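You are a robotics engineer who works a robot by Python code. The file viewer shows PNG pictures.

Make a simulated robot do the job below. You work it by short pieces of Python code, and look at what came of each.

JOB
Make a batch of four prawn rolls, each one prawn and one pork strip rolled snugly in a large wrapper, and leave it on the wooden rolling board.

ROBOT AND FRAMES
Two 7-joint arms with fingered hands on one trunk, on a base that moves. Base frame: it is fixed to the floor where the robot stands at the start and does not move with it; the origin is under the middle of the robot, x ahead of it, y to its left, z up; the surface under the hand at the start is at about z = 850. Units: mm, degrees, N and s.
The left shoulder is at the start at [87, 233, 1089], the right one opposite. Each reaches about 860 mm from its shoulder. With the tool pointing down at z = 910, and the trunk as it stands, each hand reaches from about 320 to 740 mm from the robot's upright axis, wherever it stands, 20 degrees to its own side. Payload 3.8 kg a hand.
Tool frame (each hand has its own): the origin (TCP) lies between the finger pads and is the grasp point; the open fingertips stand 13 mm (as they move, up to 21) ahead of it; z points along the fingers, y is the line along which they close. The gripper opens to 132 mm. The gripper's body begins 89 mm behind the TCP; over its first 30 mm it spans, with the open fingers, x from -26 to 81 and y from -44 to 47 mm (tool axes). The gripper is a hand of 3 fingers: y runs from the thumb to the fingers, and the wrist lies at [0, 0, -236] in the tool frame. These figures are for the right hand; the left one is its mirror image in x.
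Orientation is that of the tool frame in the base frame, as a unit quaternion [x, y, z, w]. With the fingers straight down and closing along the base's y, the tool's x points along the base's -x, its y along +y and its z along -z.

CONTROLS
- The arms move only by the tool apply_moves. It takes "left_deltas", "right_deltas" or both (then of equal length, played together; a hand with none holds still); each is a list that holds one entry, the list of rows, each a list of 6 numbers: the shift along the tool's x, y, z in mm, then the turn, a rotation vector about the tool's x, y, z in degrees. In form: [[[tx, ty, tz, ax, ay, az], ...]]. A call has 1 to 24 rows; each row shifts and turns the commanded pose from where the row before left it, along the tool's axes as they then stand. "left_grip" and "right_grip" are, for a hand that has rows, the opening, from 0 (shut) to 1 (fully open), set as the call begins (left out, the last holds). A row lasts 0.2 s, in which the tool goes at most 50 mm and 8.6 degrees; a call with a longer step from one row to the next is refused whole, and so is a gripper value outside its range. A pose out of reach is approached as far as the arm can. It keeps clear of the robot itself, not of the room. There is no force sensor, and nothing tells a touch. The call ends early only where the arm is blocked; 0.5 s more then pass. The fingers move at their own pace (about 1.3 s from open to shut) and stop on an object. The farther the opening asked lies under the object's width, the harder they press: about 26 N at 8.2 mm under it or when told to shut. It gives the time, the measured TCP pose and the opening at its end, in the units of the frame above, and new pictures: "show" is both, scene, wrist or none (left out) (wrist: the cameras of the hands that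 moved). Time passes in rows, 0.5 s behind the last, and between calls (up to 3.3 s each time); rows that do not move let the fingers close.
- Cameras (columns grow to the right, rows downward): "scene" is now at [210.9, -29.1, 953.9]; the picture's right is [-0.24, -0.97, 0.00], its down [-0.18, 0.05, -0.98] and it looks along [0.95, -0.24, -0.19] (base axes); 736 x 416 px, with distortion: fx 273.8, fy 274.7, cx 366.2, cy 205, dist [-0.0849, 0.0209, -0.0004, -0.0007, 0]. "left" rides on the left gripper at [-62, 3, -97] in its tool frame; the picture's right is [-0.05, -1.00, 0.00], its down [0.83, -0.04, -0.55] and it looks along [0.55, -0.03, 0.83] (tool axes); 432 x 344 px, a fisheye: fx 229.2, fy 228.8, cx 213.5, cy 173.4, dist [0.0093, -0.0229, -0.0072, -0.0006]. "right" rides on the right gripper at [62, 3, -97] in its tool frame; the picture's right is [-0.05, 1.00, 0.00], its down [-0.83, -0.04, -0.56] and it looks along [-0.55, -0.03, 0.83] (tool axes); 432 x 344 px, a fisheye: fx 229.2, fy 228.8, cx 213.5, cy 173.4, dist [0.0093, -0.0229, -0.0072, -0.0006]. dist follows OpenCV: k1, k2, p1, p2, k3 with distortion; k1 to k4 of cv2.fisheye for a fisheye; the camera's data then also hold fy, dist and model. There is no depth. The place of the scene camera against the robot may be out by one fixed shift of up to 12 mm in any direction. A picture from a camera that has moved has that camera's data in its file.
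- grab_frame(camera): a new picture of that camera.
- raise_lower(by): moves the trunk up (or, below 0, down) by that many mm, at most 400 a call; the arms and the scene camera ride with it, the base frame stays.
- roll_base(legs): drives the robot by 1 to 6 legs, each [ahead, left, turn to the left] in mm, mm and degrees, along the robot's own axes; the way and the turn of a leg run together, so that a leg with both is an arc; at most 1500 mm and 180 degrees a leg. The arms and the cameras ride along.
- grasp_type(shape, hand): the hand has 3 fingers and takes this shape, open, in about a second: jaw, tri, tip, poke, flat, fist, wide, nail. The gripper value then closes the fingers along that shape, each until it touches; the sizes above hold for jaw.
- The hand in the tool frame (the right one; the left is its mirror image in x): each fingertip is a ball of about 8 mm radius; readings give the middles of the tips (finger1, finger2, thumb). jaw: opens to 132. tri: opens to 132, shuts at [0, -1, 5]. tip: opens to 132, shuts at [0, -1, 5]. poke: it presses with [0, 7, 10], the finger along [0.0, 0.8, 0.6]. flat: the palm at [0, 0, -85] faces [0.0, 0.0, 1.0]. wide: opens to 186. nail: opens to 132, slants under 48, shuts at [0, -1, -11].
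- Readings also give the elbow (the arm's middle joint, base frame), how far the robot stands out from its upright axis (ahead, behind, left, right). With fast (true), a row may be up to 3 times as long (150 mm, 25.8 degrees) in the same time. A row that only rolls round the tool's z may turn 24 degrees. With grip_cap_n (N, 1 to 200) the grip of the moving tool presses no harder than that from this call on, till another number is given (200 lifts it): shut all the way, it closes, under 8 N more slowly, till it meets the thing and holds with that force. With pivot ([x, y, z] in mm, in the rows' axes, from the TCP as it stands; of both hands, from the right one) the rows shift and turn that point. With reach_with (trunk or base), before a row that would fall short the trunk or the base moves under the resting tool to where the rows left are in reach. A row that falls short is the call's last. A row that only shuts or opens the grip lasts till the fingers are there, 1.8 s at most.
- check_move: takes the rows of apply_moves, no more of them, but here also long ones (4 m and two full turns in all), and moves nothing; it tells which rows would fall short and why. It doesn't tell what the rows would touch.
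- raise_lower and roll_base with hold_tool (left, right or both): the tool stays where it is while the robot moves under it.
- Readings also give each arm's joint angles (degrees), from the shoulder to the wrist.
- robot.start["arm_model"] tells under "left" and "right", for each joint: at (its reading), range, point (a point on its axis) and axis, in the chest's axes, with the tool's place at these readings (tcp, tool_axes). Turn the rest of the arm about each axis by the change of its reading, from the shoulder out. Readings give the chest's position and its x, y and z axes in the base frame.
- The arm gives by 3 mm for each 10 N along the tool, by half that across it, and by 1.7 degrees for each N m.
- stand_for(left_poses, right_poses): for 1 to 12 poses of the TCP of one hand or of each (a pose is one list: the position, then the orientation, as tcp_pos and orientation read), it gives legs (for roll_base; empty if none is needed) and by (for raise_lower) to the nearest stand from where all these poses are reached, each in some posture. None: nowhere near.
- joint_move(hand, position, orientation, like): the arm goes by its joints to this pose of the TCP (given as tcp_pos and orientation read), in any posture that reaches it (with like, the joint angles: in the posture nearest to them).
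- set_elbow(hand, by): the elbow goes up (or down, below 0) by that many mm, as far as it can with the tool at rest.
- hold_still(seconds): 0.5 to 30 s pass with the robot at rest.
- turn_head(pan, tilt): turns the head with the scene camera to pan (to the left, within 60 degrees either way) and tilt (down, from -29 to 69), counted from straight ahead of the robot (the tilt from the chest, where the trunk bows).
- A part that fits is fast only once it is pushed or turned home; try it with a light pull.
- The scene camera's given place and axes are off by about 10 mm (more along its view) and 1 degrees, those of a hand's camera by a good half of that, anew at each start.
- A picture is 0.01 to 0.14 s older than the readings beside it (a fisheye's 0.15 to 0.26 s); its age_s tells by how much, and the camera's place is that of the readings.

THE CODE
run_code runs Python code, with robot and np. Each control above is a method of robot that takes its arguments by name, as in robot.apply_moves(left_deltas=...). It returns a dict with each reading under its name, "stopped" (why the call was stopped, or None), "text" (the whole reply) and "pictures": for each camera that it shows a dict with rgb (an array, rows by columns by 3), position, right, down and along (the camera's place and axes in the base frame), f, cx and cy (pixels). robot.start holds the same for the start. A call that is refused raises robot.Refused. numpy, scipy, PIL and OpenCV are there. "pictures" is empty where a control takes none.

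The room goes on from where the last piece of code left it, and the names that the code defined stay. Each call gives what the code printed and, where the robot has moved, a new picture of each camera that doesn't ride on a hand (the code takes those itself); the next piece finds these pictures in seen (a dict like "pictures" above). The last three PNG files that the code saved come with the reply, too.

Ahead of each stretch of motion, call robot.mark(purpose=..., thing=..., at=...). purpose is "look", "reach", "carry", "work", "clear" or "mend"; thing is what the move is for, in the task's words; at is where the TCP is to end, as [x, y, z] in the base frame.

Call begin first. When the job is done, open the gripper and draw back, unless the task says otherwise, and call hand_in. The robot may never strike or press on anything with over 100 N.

Request:
begin()

```text
The code runs in /workdir/runs/start0.
time_s: 0.0
left_tcp_pos: [491.7, 207.2, 1129.7]
left_orientation: [-0.001, 1.0, 0.0, -0.001]
left_grip_width: 131.9
left_shape: jaw
left_fingertips: [[-12.1, 73.4, 5.1], [11.9, 74.1, 4.2], [0.4, -75.5, 3.2]]
left_joint angles: [136.2, 69.2, -68.6, 87.0, -65.6, 115.2, -34.4]
left_elbow: [318.1, 410.6, 1227.8]
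right_tcp_pos: [448.4, -210.9, 1109.4]
right_orientation: [0.001, 1.0, -0.001, 0.0]
right_grip_width: 131.8
right_shape: jaw
right_fingertips: [[11.5, 73.9, 4.7], [-12.0, 73.9, 5.2], [0.8, -74.9, 4.4]]
right_joint angles: [129.7, 73.9, -60.1, 99.8, 116.8, -115.2, -26.1]
right_elbow: [310.8, -436.1, 1207.8]
trunk travel left (down, up): [-375.0, 107.0]
robot x, y, heading: [-2.6, 3.4, 0.1]
stands out: [578.0, 280.0, 480.0, 508.0]
chest position: [40.9, -0.6, 1074.0]
chest axes: [[0.8929, 0.0, -0.4503], [0.0, 1.0, 0.0], [0.4503, 0.0, 0.8929]]
head pan, tilt: [-14.1, 10.7]
at 0 s; pictures: scene
```

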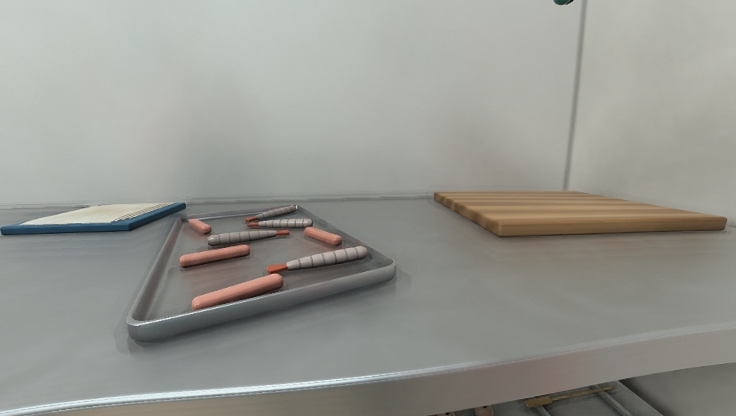

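```python
from PIL import Image
import json
print({k:(v if k not in('pictures',) else None) for k,v in robot.start.items()})
P={}
for c in ['scene','left','right']:
    r=robot.grab_frame(camera=c)
    p=r['pictures'][c]; P[c]=p
    print(c,{k:v for k,v in p.items() if k!='rgb'})
    im=Image.fromarray(p['rgb']); im=im.resize((im.width*(2 if c=='scene' else 3),im.height*(2 if c=='scene' else 3)),Image.LANCZOS); im.save(f'{c}.png')
```

```text
{'stopped': None, 'text': 'time_s: 0.0\nleft_tcp_pos: [491.7, 207.2, 1129.7]\nleft_orientation: [-0.001, 1.0, 0.0, -0.001]\nleft_grip_width: 131.9\nleft_shape: jaw\nleft_fingertips: [[-12.1, 73.4, 5.1], [11.9, 74.1, 4.2], [0.4, -75.5, 3.2]]\nleft_joint angles: [136.2, 69.2, -68.6, 87.0, -65.6, 115.2, -34.4]\nleft_elbow: [318.1, 410.6, 1227.8]\nright_tcp_pos: [448.4, -210.9, 1109.4]\nright_orientation: [0.001, 1.0, -0.001, 0.0]\nright_grip_width: 131.8\nright_shape: jaw\nright_fingertips: [[11.5, 73.9, 4.7], [-12.0, 73.9, 5.2], [0.8, -74.9, 4.4]]\nright_joint angles: [129.7, 73.9, -60.1, 99.8, 116.8, -115.2, -26.1]\nright_elbow: [310.8, -436.1, 1207.8]\ntrunk travel left (down, up): [-375.0, 107.0]\nrobot x, y, heading: [-2.6, 3.4, 0.1]\nstands out: [578.0, 280.0, 480.0, 508.0]\nchest position: [40.9, -0.6, 1074.0]\nchest axes: [[0.8929, 0.0, -0.4503], [0.0, 1.0, 0.0], [0.4503, 0.0, 0.8929]]\nhead pan, tilt: [-14.1, 10.7]', 'time_s': 0.0, 'left_tcp_pos': [491.7, 207.2, 1129.7], 'left_orientation': [-0.001, 1.0, 0.0, -0.001], 'left_grip_width': 131.9, 'left_shape': 'jaw', 'left_fingertips': [[-12.1, 73.4, 5.1], [11.9, 74.1, 4.2], [0.4, -75.5, 3.2]], 'left_joint angles': [136.2, 69.2, -68.6, 87.0, -65.6, 115.2, -34.4], 'left_elbow': [318.1, 410.6, 1227.8], 'right_tcp_pos': [448.4, -210.9, 1109.4], 'right_orientation': [0.001, 1.0, -0.001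, 0.0], 'right_grip_width': 131.8, 'right_shape': 'jaw', 'right_fingertips': [[11.5, 73.9, 4.7], [-12.0, 73.9, 5.2], [0.8, -74.9, 4.4]], 'right_joint angles': [129.7, 73.9, -60.1, 99.8, 116.8, -115.2, -26.1], 'right_elbow': [310.8, -436.1, 1207.8], 'trunk travel left (down, up)': [-375.0, 107.0], 'robot x, y, heading': [-2.6, 3.4, 0.1], 'stands out': [578.0, 280.0, 480.0, 508.0], 'chest position': [40.9, -0.6, 1074.0], 'chest axes': [[0.8929, 0.0, -0.4503], [0.0, 1.0, 0.0], [0.4503, 0.0, 0.8929]], 'head pan, tilt': [-14.1, 10.7], 'pictures': None, 'arm_model': {'left': {'at': [136.24, 69.19, -68.62, 87.04, -65.6, 115.16, -34.43], 'range': [[-66.0, 170.0], [-23.0, 147.0], [-147.0, 147.0], [2.0, 144.0], [-164.0, 164.0], [-115.0, 115.0], [-172.0, 172.0]], 'point': [[20.0, 173.9, 0.0], [34.1, 232.5, 33.6], [75.3, 292.6, 97.2], [178.6, 409.8, 262.7], [216.1, 358.4, 339.4], [269.9, 207.5, 463.1], [294.7, 207.4, 414.0]], 'axis': [[0.0, -0.9553, -0.2955], [-0.7223, -0.2044, 0.6607], [-0.4258, -0.6214, -0.6577], [0.8712, -0.0854, -0.4834], [-0.2659, 0.7457, -0.611], [0.7357, 0.5665, 0.3713], [-0.4508, 0.0004, 0.8926]], 'slides': [False, False, False, False, False, False, False], 'tcp': [376.5, 207.4, 252.1], 'tool_axes': [[-0.8926, -0.0013, -0.4508], [-0.001, 1.0, -0.001], [0.4508, -0.0004, -0.8926]]}, 'right': {'at': [129.72, 73.9, -60.12, 99.77, 116.81, -115.17, -26.05], 'range': [[-66.0, 170.0], [-23.0, 147.0], [-147.0, 147.0], [2.0, 144.0], [-164.0, 164.0], [-115.0, 115.0], [-172.0, 172.0]], 'point': [[20.0, -173.9, 0.0], [35.7, -233.0, 31.9], [76.5, -300.2, 88.2], [178.9, -436.2, 239.4], [208.0, -375.6, 313.0], [241.2, -211.2, 426.2], [266.0, -211.1, 377.1]], 'axis': [[0.0, -0.9553, 0.2955], [0.6391, -0.2273, -0.7348], [0.4222, -0.6949, 0.5821], [-0.8744, -0.1428, 0.4637], [0.164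, 0.8125, 0.5594], [0.8019, -0.4401, 0.404], [0.4502, 0.0006, -0.8929]], 'slides': [False, False, False, False, False, False, False], 'tcp': [347.6, -211.0, 215.1], 'tool_axes': [[-0.8929, 0.001, -0.4502], [0.0006, 1.0, 0.001], [0.4502, 0.0006, -0.8929]]}}}
scene {'position': array([210.9, -29.1, 953.9]), 'right': array([-0.2433, -0.97  ,  0.    ]), 'down': array([-0.1806,  0.0453, -0.9825]), 'along': array([ 0.953 , -0.239 , -0.1862]), 'f': 273.8, 'cx': 366.2, 'cy': 205.0, 'fy': 274.7, 'dist': array([-0.0849,  0.0209, -0.0004, -0.0007,  0.    ]), 'model': 'radial', 'age_s': 0.031}
left {'position': array([ 553.7,  210.4, 1226.9]), 'right': array([ 0.053 , -0.9986,  0.0012]), 'down': array([-0.8305, -0.0434,  0.5553]), 'along': array([-0.5545, -0.0304, -0.8317]), 'f': 229.2, 'cx': 213.5, 'cy': 173.4, 'fy': 228.8, 'dist': array([ 0.0093, -0.0229, -0.0072, -0.0006]), 'model': 'fisheye', 'age_s': 0.234}
right {'position': array([ 384.7, -208. , 1207.9]), 'right': array([ 5.470e-02,  9.985e-01, -1.000e-04]), 'down': array([ 0.8297, -0.0454,  0.5562]), 'along': array([ 0.5554, -0.0305, -0.831 ]), 'f': 229.2, 'cx': 213.5, 'cy': 173.4, 'fy': 228.8, 'dist': array([ 0.0093, -0.0229, -0.0072, -0.0006]), 'model': 'fisheye', 'age_s': 0.238}
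at 0 s; pictures: scene.png, left.png, right.png
```

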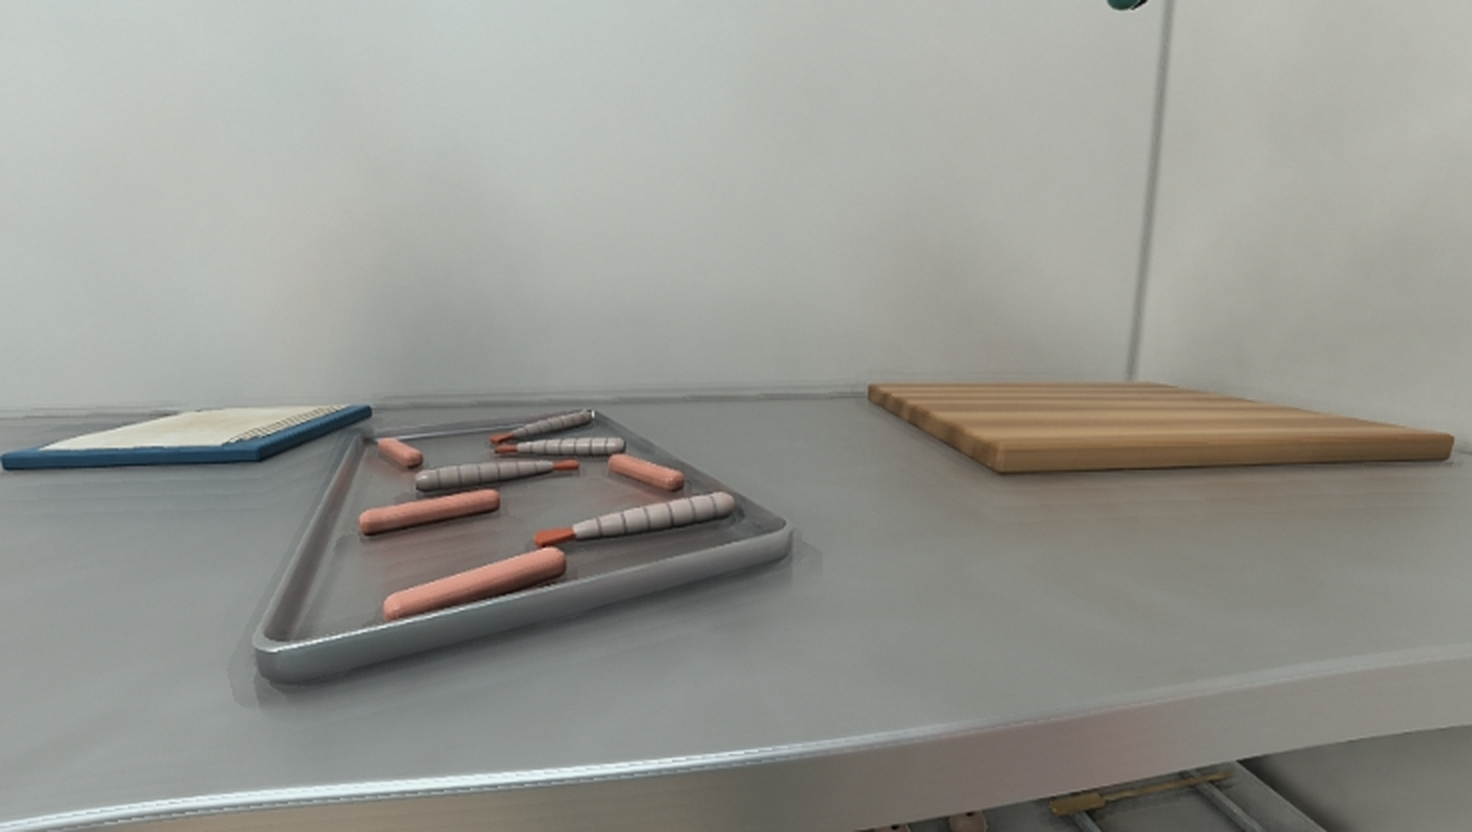

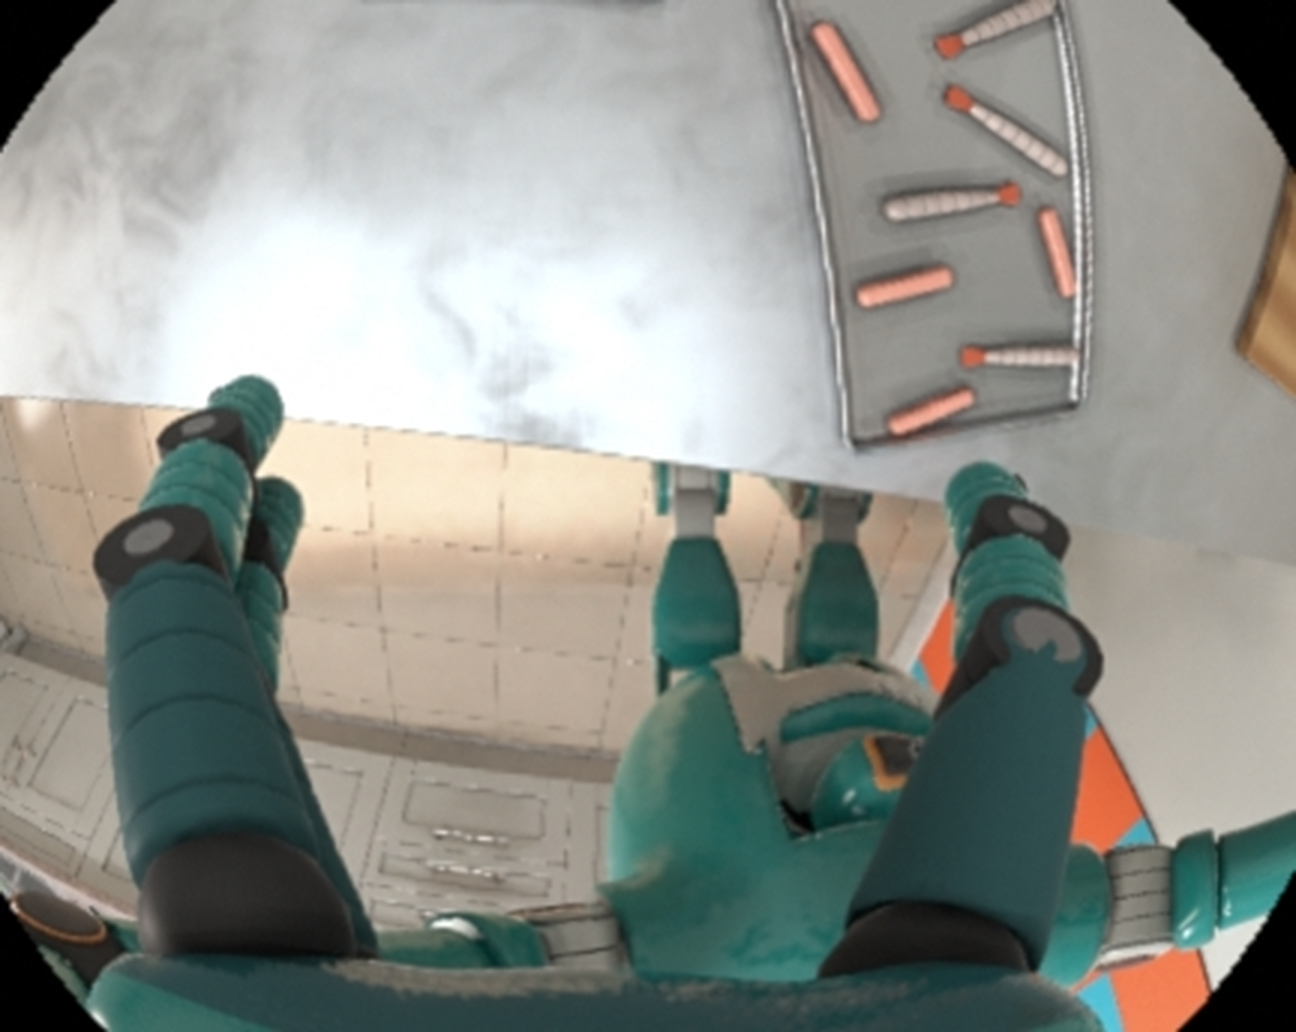

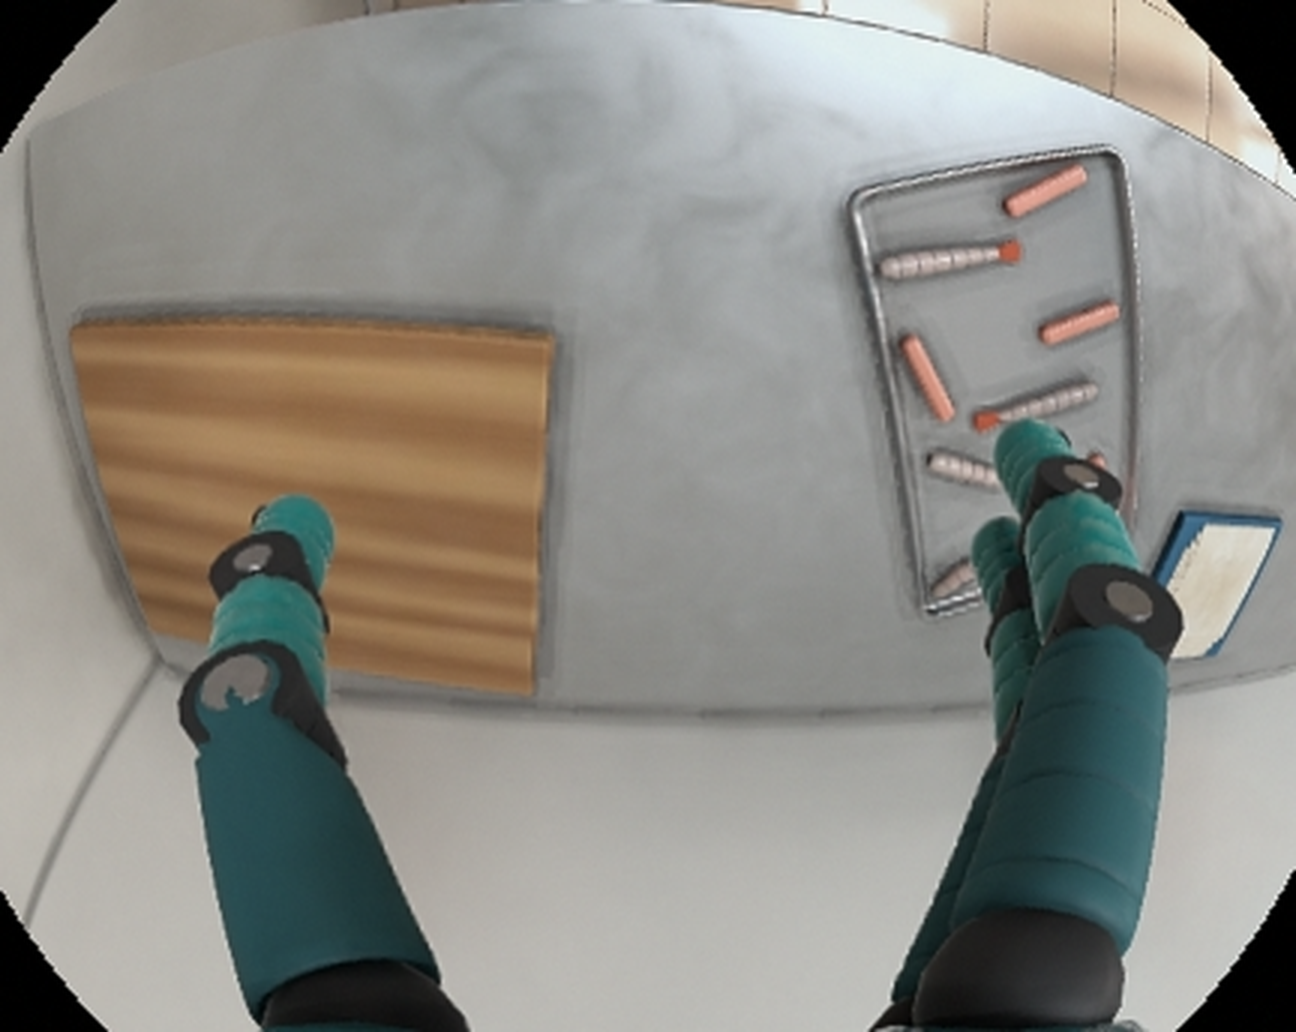

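```python
import cv2
from scipy.spatial.transform import Rotation as Rot
def ray(p,u,v):
    K=np.array([[p['f'],0,p['cx']],[0,p['fy'],p['cy']],[0,0,1.]])
    pt=np.array([[[u,v]]],float)
    if p['model']=='fisheye': x,y=cv2.fisheye.undistortPoints(pt,K,np.array(p['dist'],float))[0,0]
    else: x,y=cv2.undistortPoints(pt,K,np.array(p['dist'],float))[0,0]
    d=x*np.array(p['right'])+y*np.array(p['down'])+np.array(p['along'])
    return d/np.linalg.norm(d)
def onz(p,u,v,z):
    d=ray(p,u,v); o=np.array(p['position']); return o+d*(z-o[2])/d[2]
def proj(p,X):
    X=np.atleast_2d(np.array(X,float))-np.array(p['position'])
    c=np.stack([X@np.array(p['right']),X@np.array(p['down']),X@np.array(p['along'])],-1)
    D=p['dist']
    if p['model']=='fisheye':
        r=np.hypot(c[:,0],c[:,1]); th=np.arctan2(r,c[:,2])
        td=th*(1+D[0]*th**2+D[1]*th**4+D[2]*th**6+D[3]*th**8)
        s=td/np.maximum(r,1e-9); x=c[:,0]*s; y=c[:,1]*s
        bad=th>1.35
    else:
        z=np.maximum(c[:,2],1e-6); a=c[:,0]/z;b=c[:,1]/z;r2=a*a+b*b
        k=1+D[0]*r2+D[1]*r2**2+D[4]*r2**3
        x=a*k+2*D[2]*a*b+D[3]*(r2+2*a*a); y=b*k+D[2]*(r2+2*b*b)+2*D[3]*a*b
        bad=(c[:,2]<=0)|(r2>4)
    uv=np.stack([x*p['f']+p['cx'],y*p['fy']+p['cy']],-1); uv[bad]=-100
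    return uv
def tri(obs):
    A=np.zeros((3,3));b=np.zeros(3)
    for p,u,v in obs:
        d=ray(p,u,v);M=np.eye(3)-np.outer(d,d);A+=M;b+=M@np.array(p['position'])
    X=np.linalg.solve(A,b)
    return X,[float(np.linalg.norm(np.cross(X-np.array(p['position']),ray(p,u,v)))) for p,u,v in obs]
def top(p,z,x0,x1,y0,y1,s=2,name=None,grid=50):
    # picture: up = +x, left = +y
    xs=np.arange(x1,x0,-1/s); ys=np.arange(y1,y0,-1/s)
    Y,X=np.meshgrid(ys,xs)
    uv=proj(p,np.stack([X.ravel(),Y.ravel(),np.full(X.size,z)],-1)).astype(np.float32)
    im=cv2.remap(p['rgb'],uv[:,0].reshape(X.shape),uv[:,1].reshape(X.shape),cv2.INTER_CUBIC)
    im=np.ascontiguousarray(im)
    if grid:
        ov=im.copy()
        for x in range(int(np.ceil(x0/grid))*grid,int(x1)+1,grid):
            r=int((x1-x)*s); cv2.line(ov,(0,r),(im.shape[1],r),(255,255,0),1); cv2.putText(im,str(x),(2,r-2),0,0.45,(255,0,0),1);cv2.putText(ov,str(x),(2,r-2),0,0.45,(255,0,0),1)
        for y in range(int(np.ceil(y0/grid))*grid,int(y1)+1,grid):
            c=int((y1-y)*s); cv2.line(ov,(c,0),(c,im.shape[0]),(255,255,0),1); cv2.putText(im,str(y),(c+2,12),0,0.45,(255,0,0),1);cv2.putText(ov,str(y),(c+2,12),0,0.45,(255,0,0),1)
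        im=cv2.addWeighted(im,0.65,ov,0.35,0)
    if name: Image.fromarray(im).save(name)
    return im
def show(p,name,k=3,box=None):
    im=Image.fromarray(p['rgb'])
    if box: im=im.crop(box)
    im.resize((int(im.width*k),int(im.height*k)),Image.LANCZOS).save(name)
robot.mark(purpose='look',thing='wrappers',at=[448,-211,1109])
r=robot.turn_head(pan=30,tilt=12)
P['scene2']=r['pictures']['scene']
show(P['scene2'],'s2.png',2)
top(P['right'],850,250,950,-650,450,1.3,'tr.png')
print({k:v for k,v in P['scene2'].items() if k!='rgb'})
```

```text
{'position': array([198.5,  59.8, 951.5]), 'right': array([ 0.4995, -0.8663,  0.    ]), 'down': array([-0.1788, -0.1031, -0.9785]), 'along': array([ 0.8477,  0.4887, -0.2064]), 'f': 273.8, 'cx': 366.2, 'cy': 205.0, 'fy': 274.7, 'dist': array([-0.0849,  0.0209, -0.0004, -0.0007,  0.    ]), 'model': 'radial', 'age_s': 0.044}
at 2 s; pictures: scene, s2.png, tr.png
```

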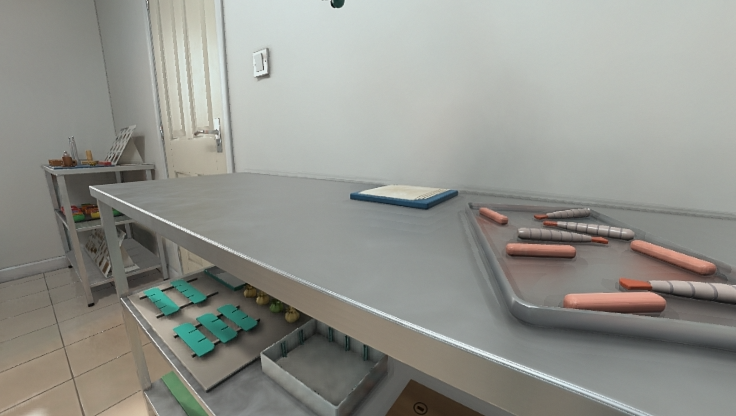

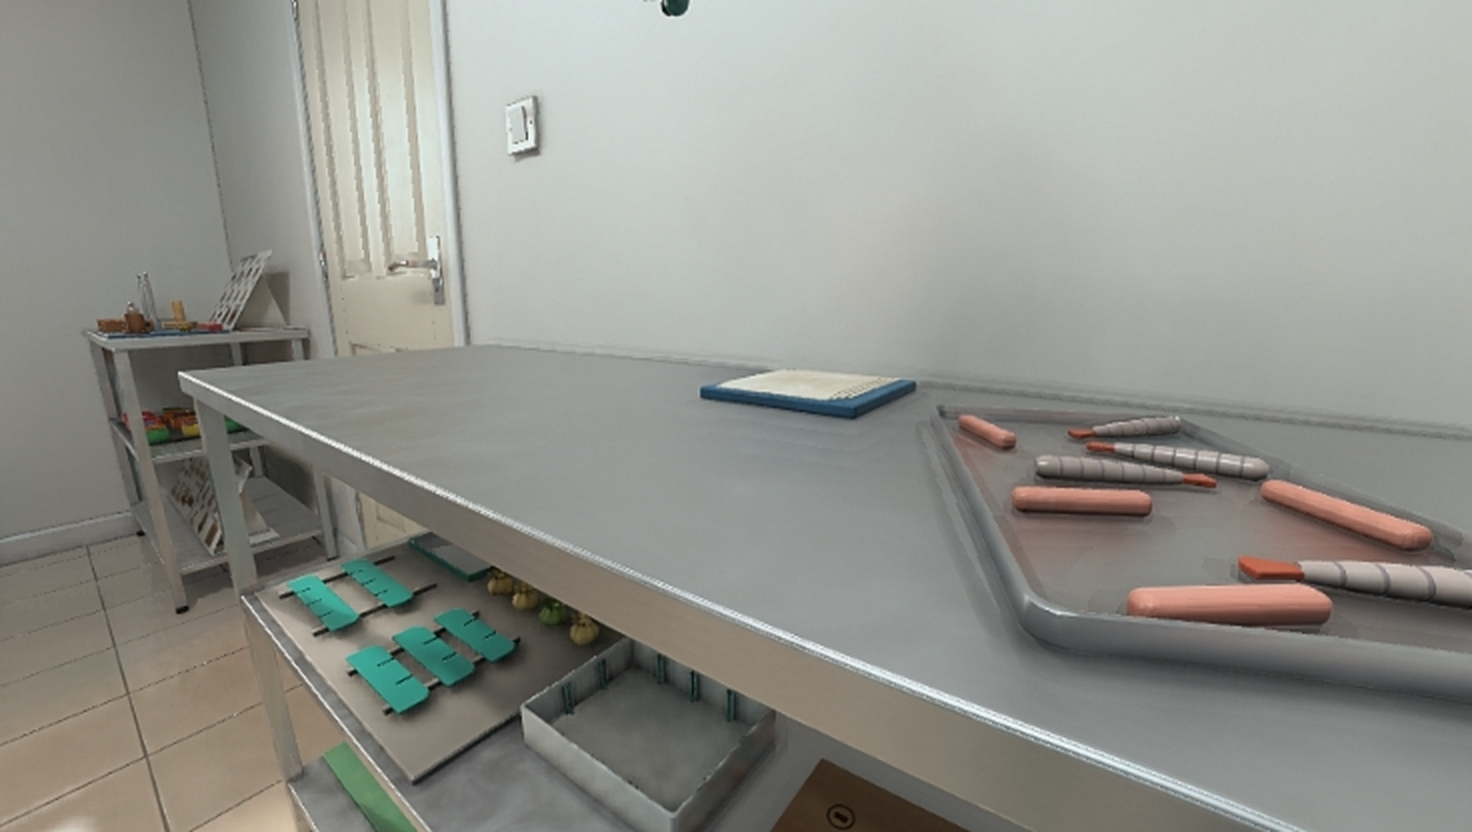

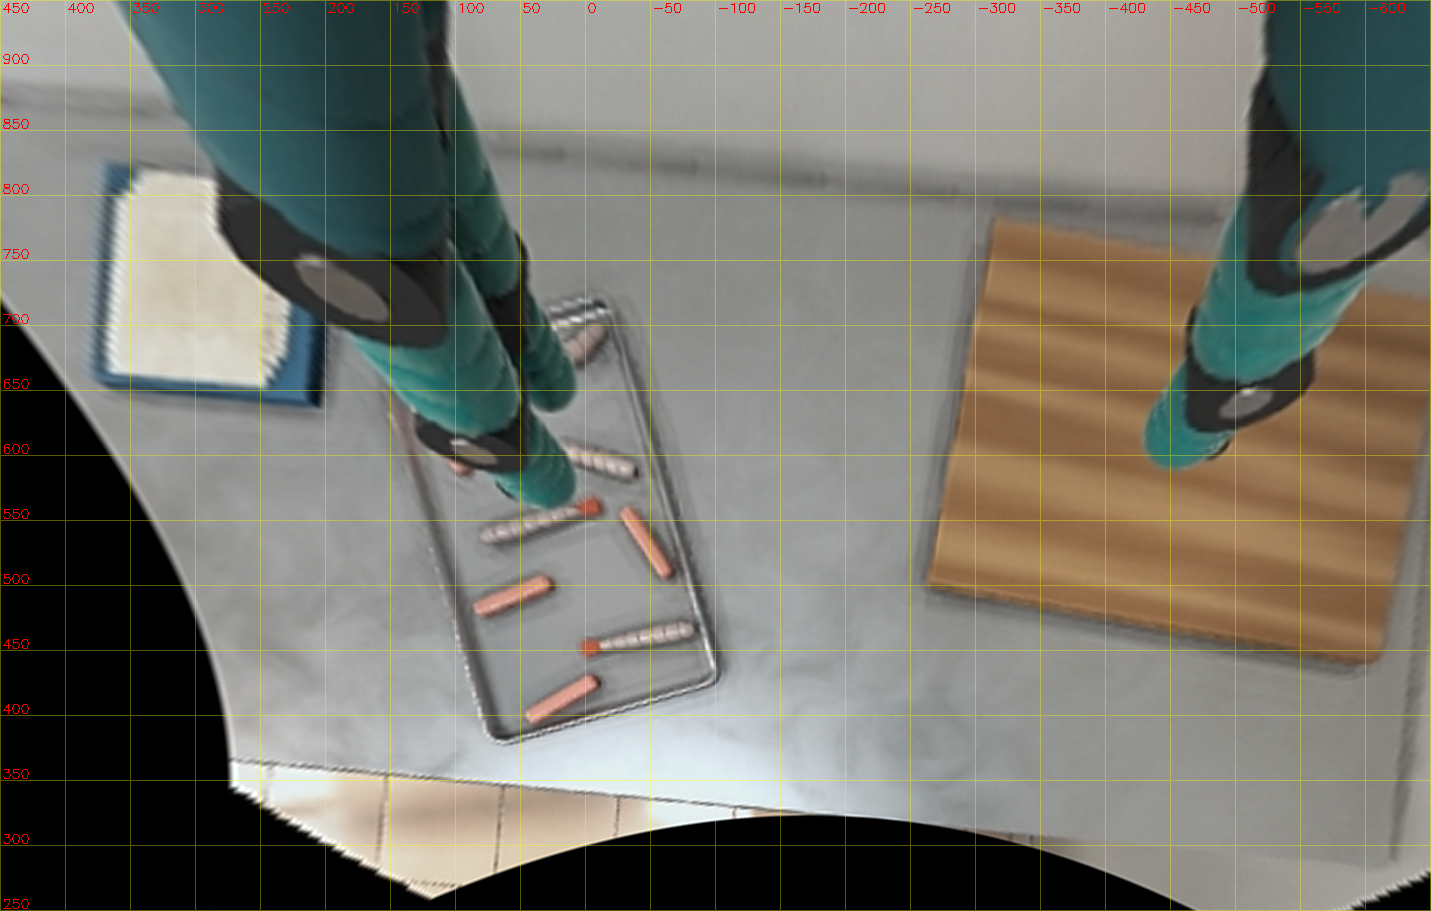

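```python
show(P['scene2'],'a.png',10,(335,170,475,220))
show(P['scene'],'b.png',7,(0,190,200,245))
show(P['right'],'c.png',12,(365,155,432,235))
```

```text
at 2 s; pictures: a.png, b.png, c.png
```

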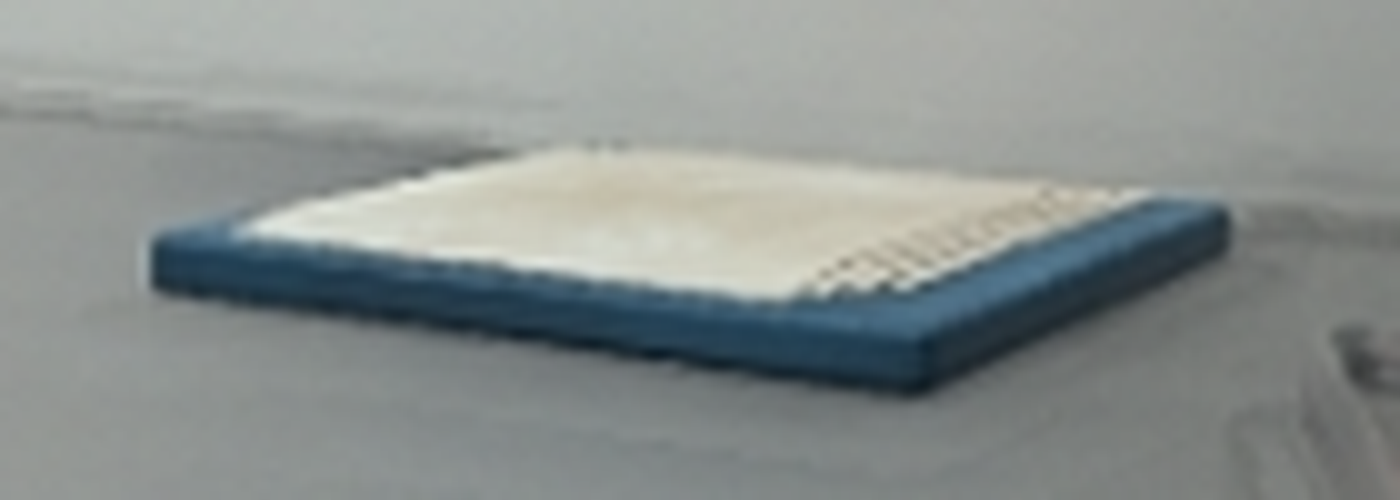

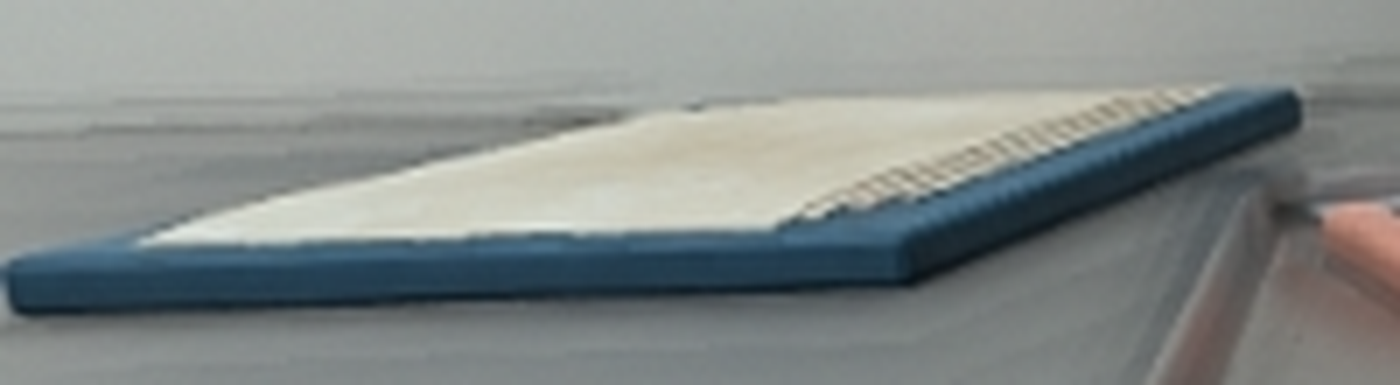

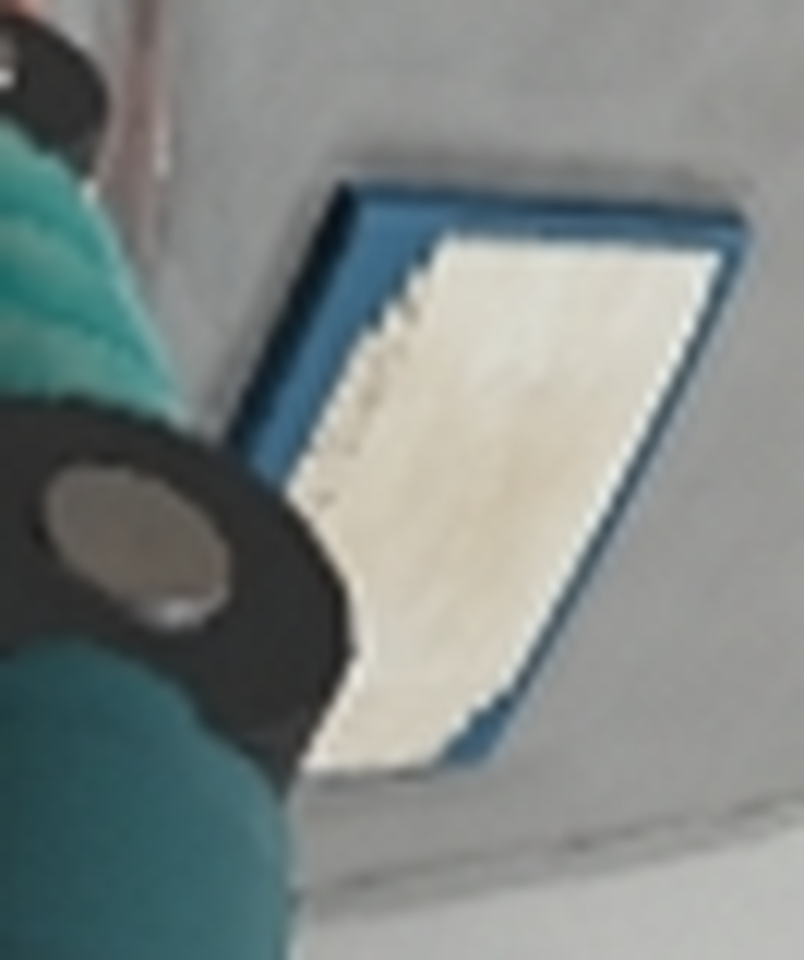

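```python
from scipy.spatial.transform import Slerp
S={'last':robot.start}
CMD={}
def upd(r):
    S['last']=r
    return r
def meas(h,r=None):
    r=r or S['last']
    return np.array(r[h+'_tcp_pos'],float),Rot.from_quat(r[h+'_orientation'])
def sync(h=None):
    for k in ([h] if h else ['left','right']): CMD[k]=meas(k)
sync()
def ori(yaw,tilt=0,roll=0):
    # fingers down; tool y (thumb->fingers) points along heading yaw (deg, base). tilt: tool z leans toward tool y; roll: leans toward tool x
    a=np.radians(yaw); y=np.array([np.cos(a),np.sin(a),0]); z=np.array([0,0,-1.]); x=np.cross(y,z)
    R=Rot.from_matrix(np.stack([x,y,z],1))
    return R*Rot.from_rotvec([-np.radians(tilt),0,0])*Rot.from_rotvec([0,np.radians(roll),0])
def rows_from(p,R,poses):
    rows=[]
    for q,Q in poses:
        rows.append([float(v) for v in np.r_[R.inv().apply(np.array(q)-p),(R.inv()*Q).as_rotvec(degrees=True)]]); p,R=np.array(q,float),Q
    return rows
def seg(p,R,q,Q,step=40,astep=8,n=None):
    q=np.array(q,float)
    if n is None: n=max(1,int(np.ceil(max(np.linalg.norm(q-p)/step,np.degrees((R.inv()*Q).magnitude())/astep)-1e-6)))
    sl=Slerp([0,1],Rot.concatenate([R,Q]))
    return [(p+(q-p)*i/n,sl(i/n)) for i in range(1,n+1)]
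def path(h,wps,step=40,astep=8):
    p,R=CMD[h]; out=[]
    for w in wps:
        q=np.array(w[0],float); Q=w[1] if len(w)>1 and w[1] is not None else R
        out+=seg(p,R,q,Q,w[2] if len(w)>2 else step,astep); p,R=q,Q
    return out
def brief(r,hs=('left','right')):
    s=f"t={r['time_s']} stopped={r['stopped']}"
    for h in hs:
        p,R=meas(h,r); s+=f"\n {h}: {p} cmd-meas {np.round(CMD[h][0]-p,1)} dR {np.degrees((R.inv()*CMD[h][1]).magnitude()):.1f} w={r[h+'_grip_width']} J={r[h+'_joint angles']} elb={r[h+'_elbow']}"
    print(s)
def play(h,poses,grip=None,quiet=False,**kw):
    r=None
    for i in range(0,len(poses),24):
        ch=poses[i:i+24]
        a={h+'_deltas':[rows_from(*CMD[h],ch)]}
        if grip is not None and i==0: a[h+'_grip']=float(grip)
        r=upd(robot.apply_moves(**a,**kw))
        CMD[h]=(np.array(ch[-1][0],float),ch[-1][1])
        if r['stopped']:
            print(r['text']); sync(h); break
    if not quiet: brief(r,(h,))
    return r
def go(h,wps,grip=None,step=40,astep=8,**kw): return play(h,path(h,wps,step,astep),grip,**kw)
def chk(h,wps):
    r=robot.check_move(**{h+'_deltas':[rows_from(*CMD[h],[(np.array(w[0],float),w[1]) for w in wps])]})
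    print(r['text']); return r
def pic(c):
    r=robot.grab_frame(camera=c); return r['pictures'][c]
chk('left',[([690,280,950],ori(0))])
chk('left',[([700,285,940],ori(0,10)),([730,300,868],ori(0,0))])
chk('left',[([700,285,940],ori(0,10)),([690,300,868],ori(0,0))])
print(robot.stand_for(left_poses=[[730,300,870]+list(ori(0).as_quat())])['text'])
print(robot.stand_for(left_poses=[[600,-380,870]+list(ori(-10).as_quat())])['text'])
print(robot.stand_for(right_poses=[[730,300,870]+list(ori(0).as_quat())])['text'])
```

```text
every row is in reach
left fingertips at the last pose, as now bent (base frame): [[764.0, 268.0, 946.0], [764.0, 292.0, 946.0], [615.0, 280.0, 946.0]]
left hand would fall short: row 2 (row 2: joint 7 at its end (1 is at the shoulder); short by 29.0 mm and 4.0 degrees; no clear posture reaches the last pose from here; it does with the base 100.0 mm ahead and 0.0 to the left; it does with the tool turned by [21.0, -21.0, 0.0] degrees about the base axes; with reach_with the robot looks for a place from which the rows are in reach)
left fingertips at the last pose, as now bent (base frame): [[804.0, 288.0, 864.0], [804.0, 312.0, 864.0], [655.0, 300.0, 865.0]]
every row is in reach
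left fingertips at the last pose, as now bent (base frame): [[764.0, 288.0, 864.0], [764.0, 312.0, 864.0], [615.0, 300.0, 864.0]]
legs: [[150.0, 0.0, 0.0]]
by: 0.0
legs: [[150.0, -300.0, 0.0]]
by: 0.0
legs: [[150.0, 150.0, 0.0], [0.0, 0.0, 30.0]]
by: 0.0
at 2 s; pictures: scene
```

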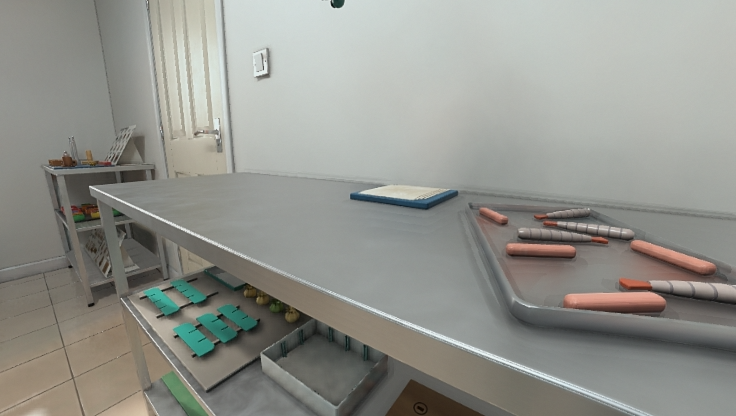

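```python
robot.mark(purpose='reach',thing='top wrapper',at=[695,285,935])
r=go('left',[([695,285,935],ori(-5))],step=35,astep=8)
p=P['l1']=pic('left'); show(p,'a.png',3)
top(p,864,620,850,170,400,5,'b.png',grid=20)
```

```text
t=4.4 stopped=None
 left: [690.5 287.2 936. ] cmd-meas [ 4.5 -2.2 -1. ] dR 0.3 w=131.9 J=[118.2, 46.6, -73.7, 32.1, -88.3, 98.1, -172.8] elb=[398.2, 317.4, 1129.5]
at 4 s; pictures: scene, a.png, b.png
```

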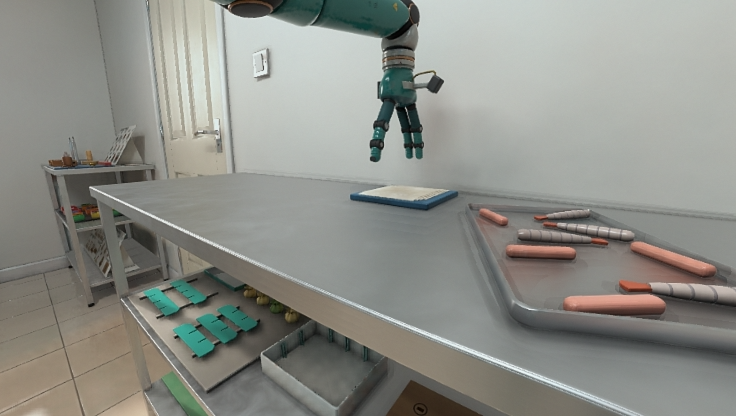

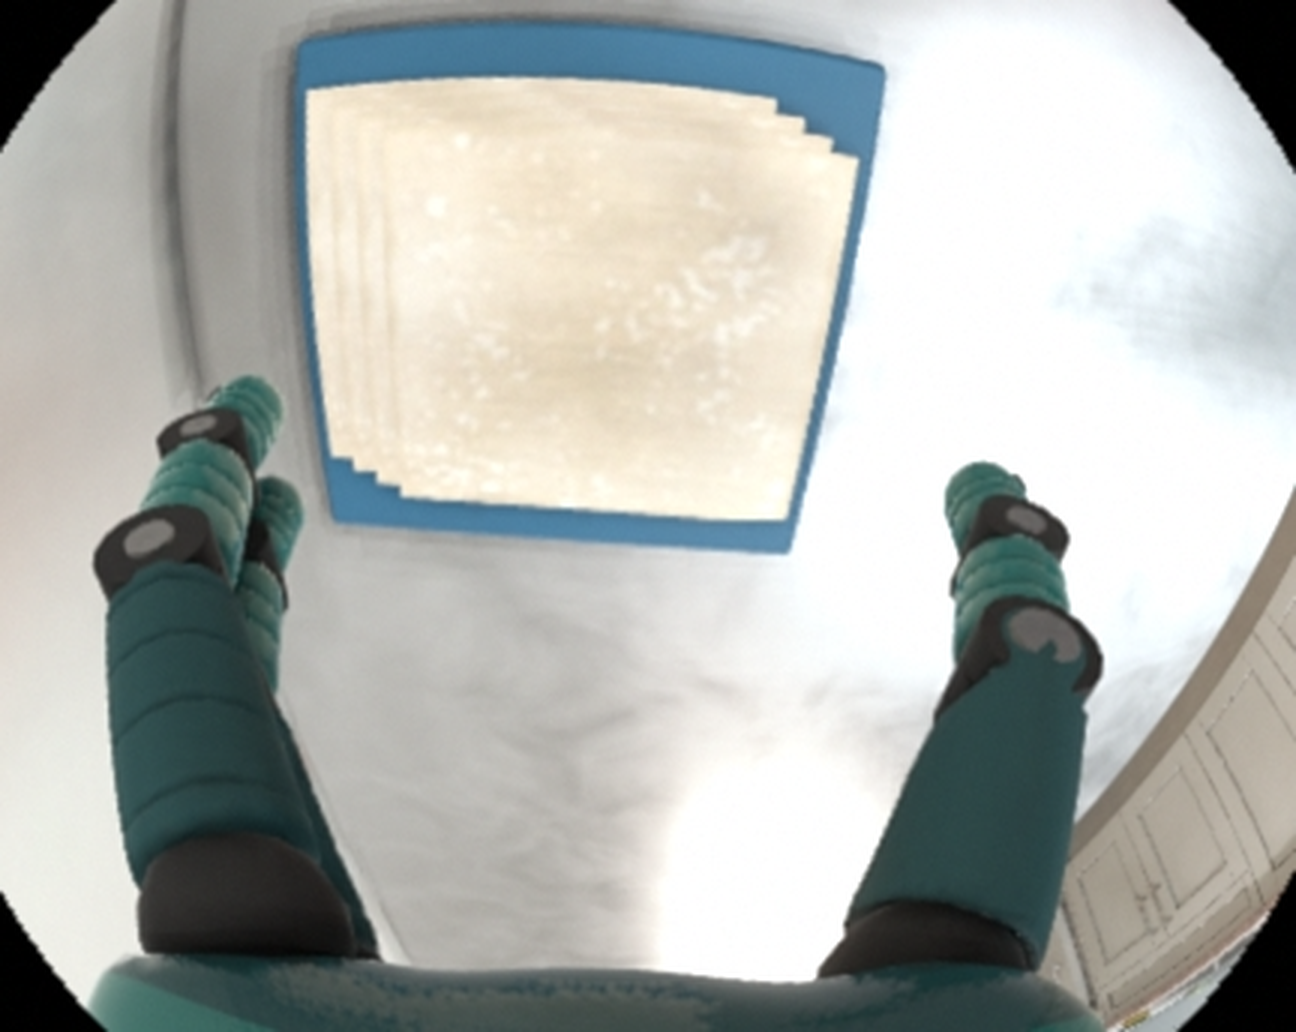

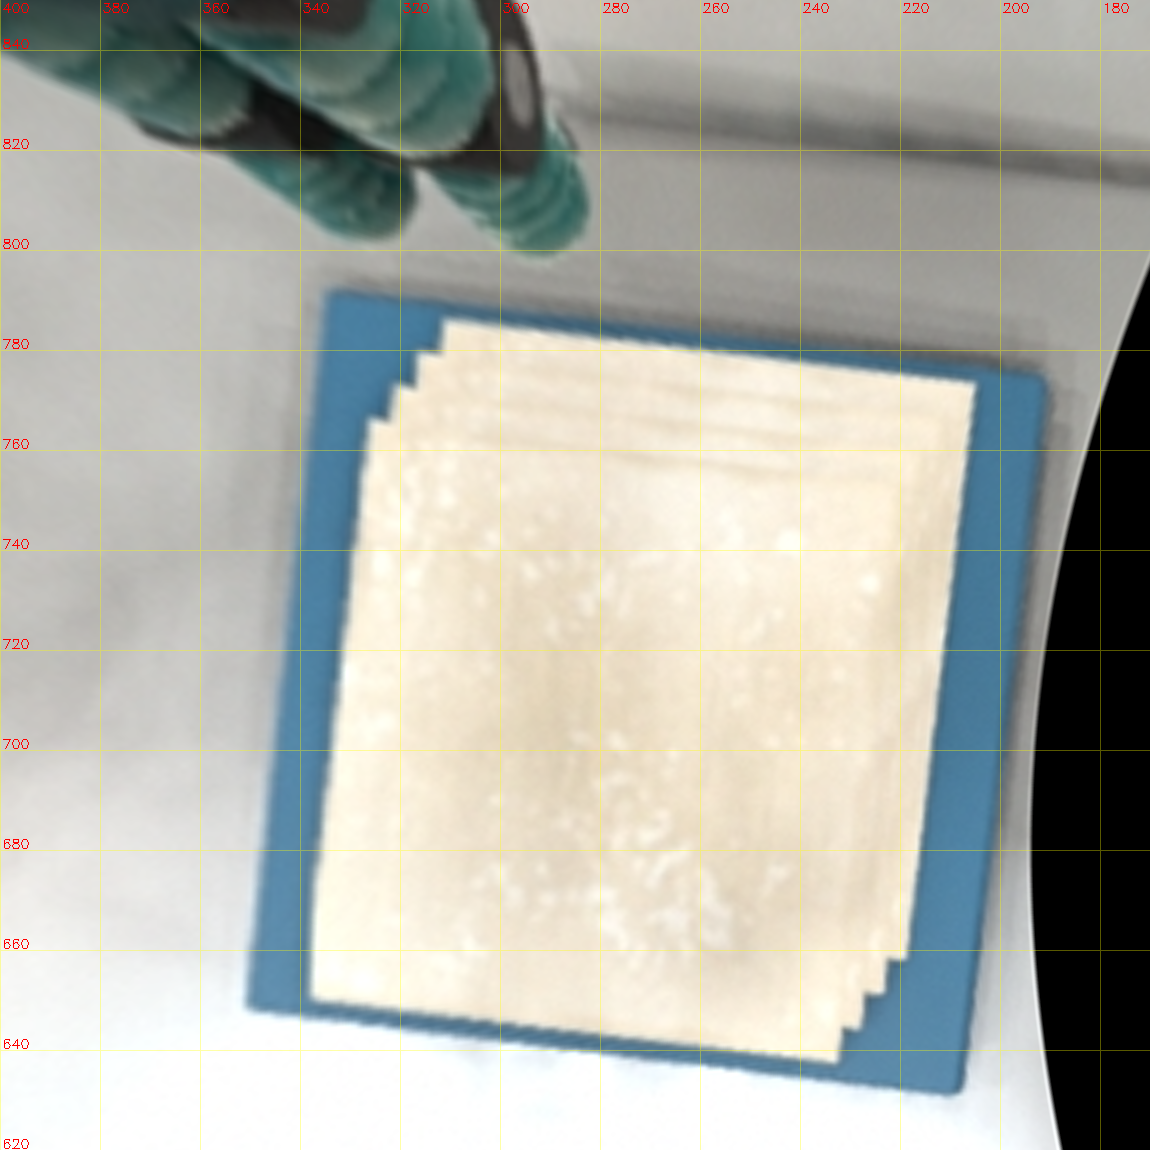

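```python
p=P['l1']; s2=P['scene2']
def c3(u,v,k=3,o=(0,0)): return (o[0]+u/k-0.5,o[1]+v/k-0.5)
for nm,a,b,c in [('NL',c3(790,553),c3(150,240,10,(335,170)),c3(745,228,12,(365,155))),('NR',c3(885,66),c3(925,338,10,(335,170)),c3(355,195,12,(365,155))),('FR',c3(299,42),c3(1230,205,10,(335,170)),None)]:
    print(nm,tri([(p,*a),(s2,*b)]))
    if c: print('  ',tri([(p,*a),(P['right'],*c)]))
# fingertips in the left camera
T,R=meas('left')
tips=T+R.apply(np.array(S['last']['left_fingertips']))
print(tips,proj(p,tips)*3+1.5)
sc=pic('scene'); print(proj(sc,tips))
show(sc,'a.png',8,(340,125,480,220))
im=np.mean([pic('left')['rgb'].astype(float) for _ in range(4)],0)
g=im[10:190,90:300,2]; g=cv2.resize(g,None,fx=6,fy=6,interpolation=cv2.INTER_CUBIC)
Image.fromarray(np.clip((g-170)*3.2,0,255).astype(np.uint8)).save('b.png')
```

```text
NL (array([646.31259186, 354.67784639, 860.79857799]), [1.6209757635015414, 1.620975763501734])
   (array([647.23949748, 351.95503324, 862.57141237]), [0.4564926953737379, 0.4564926953736282])
NR (array([632.15681774, 200.81367543, 860.65504405]), [6.980489542323058, 6.980489542323048])
   (array([632.13639275, 204.90786336, 857.62594833]), [3.7514079951041897, 3.7514079951042234])
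FR (array([778.50569907, 182.33683238, 862.57084554]), [8.264674747553025, 8.264674747553023])
[[762.65641231 269.01528814 931.23046989]
 [765.35102747 292.87480056 932.10380629]
 [615.31020969 293.88731258 932.47504835]] [[ 254.93900383  424.26881342]
 [ 276.52856141  533.67811126]
 [1027.88293486  520.5229721 ]]
[[413.06428723 157.68429686]
 [403.22736882 156.99521625]
 [369.35480109 159.29670831]]
at 4 s; pictures: a.png, b.png
```

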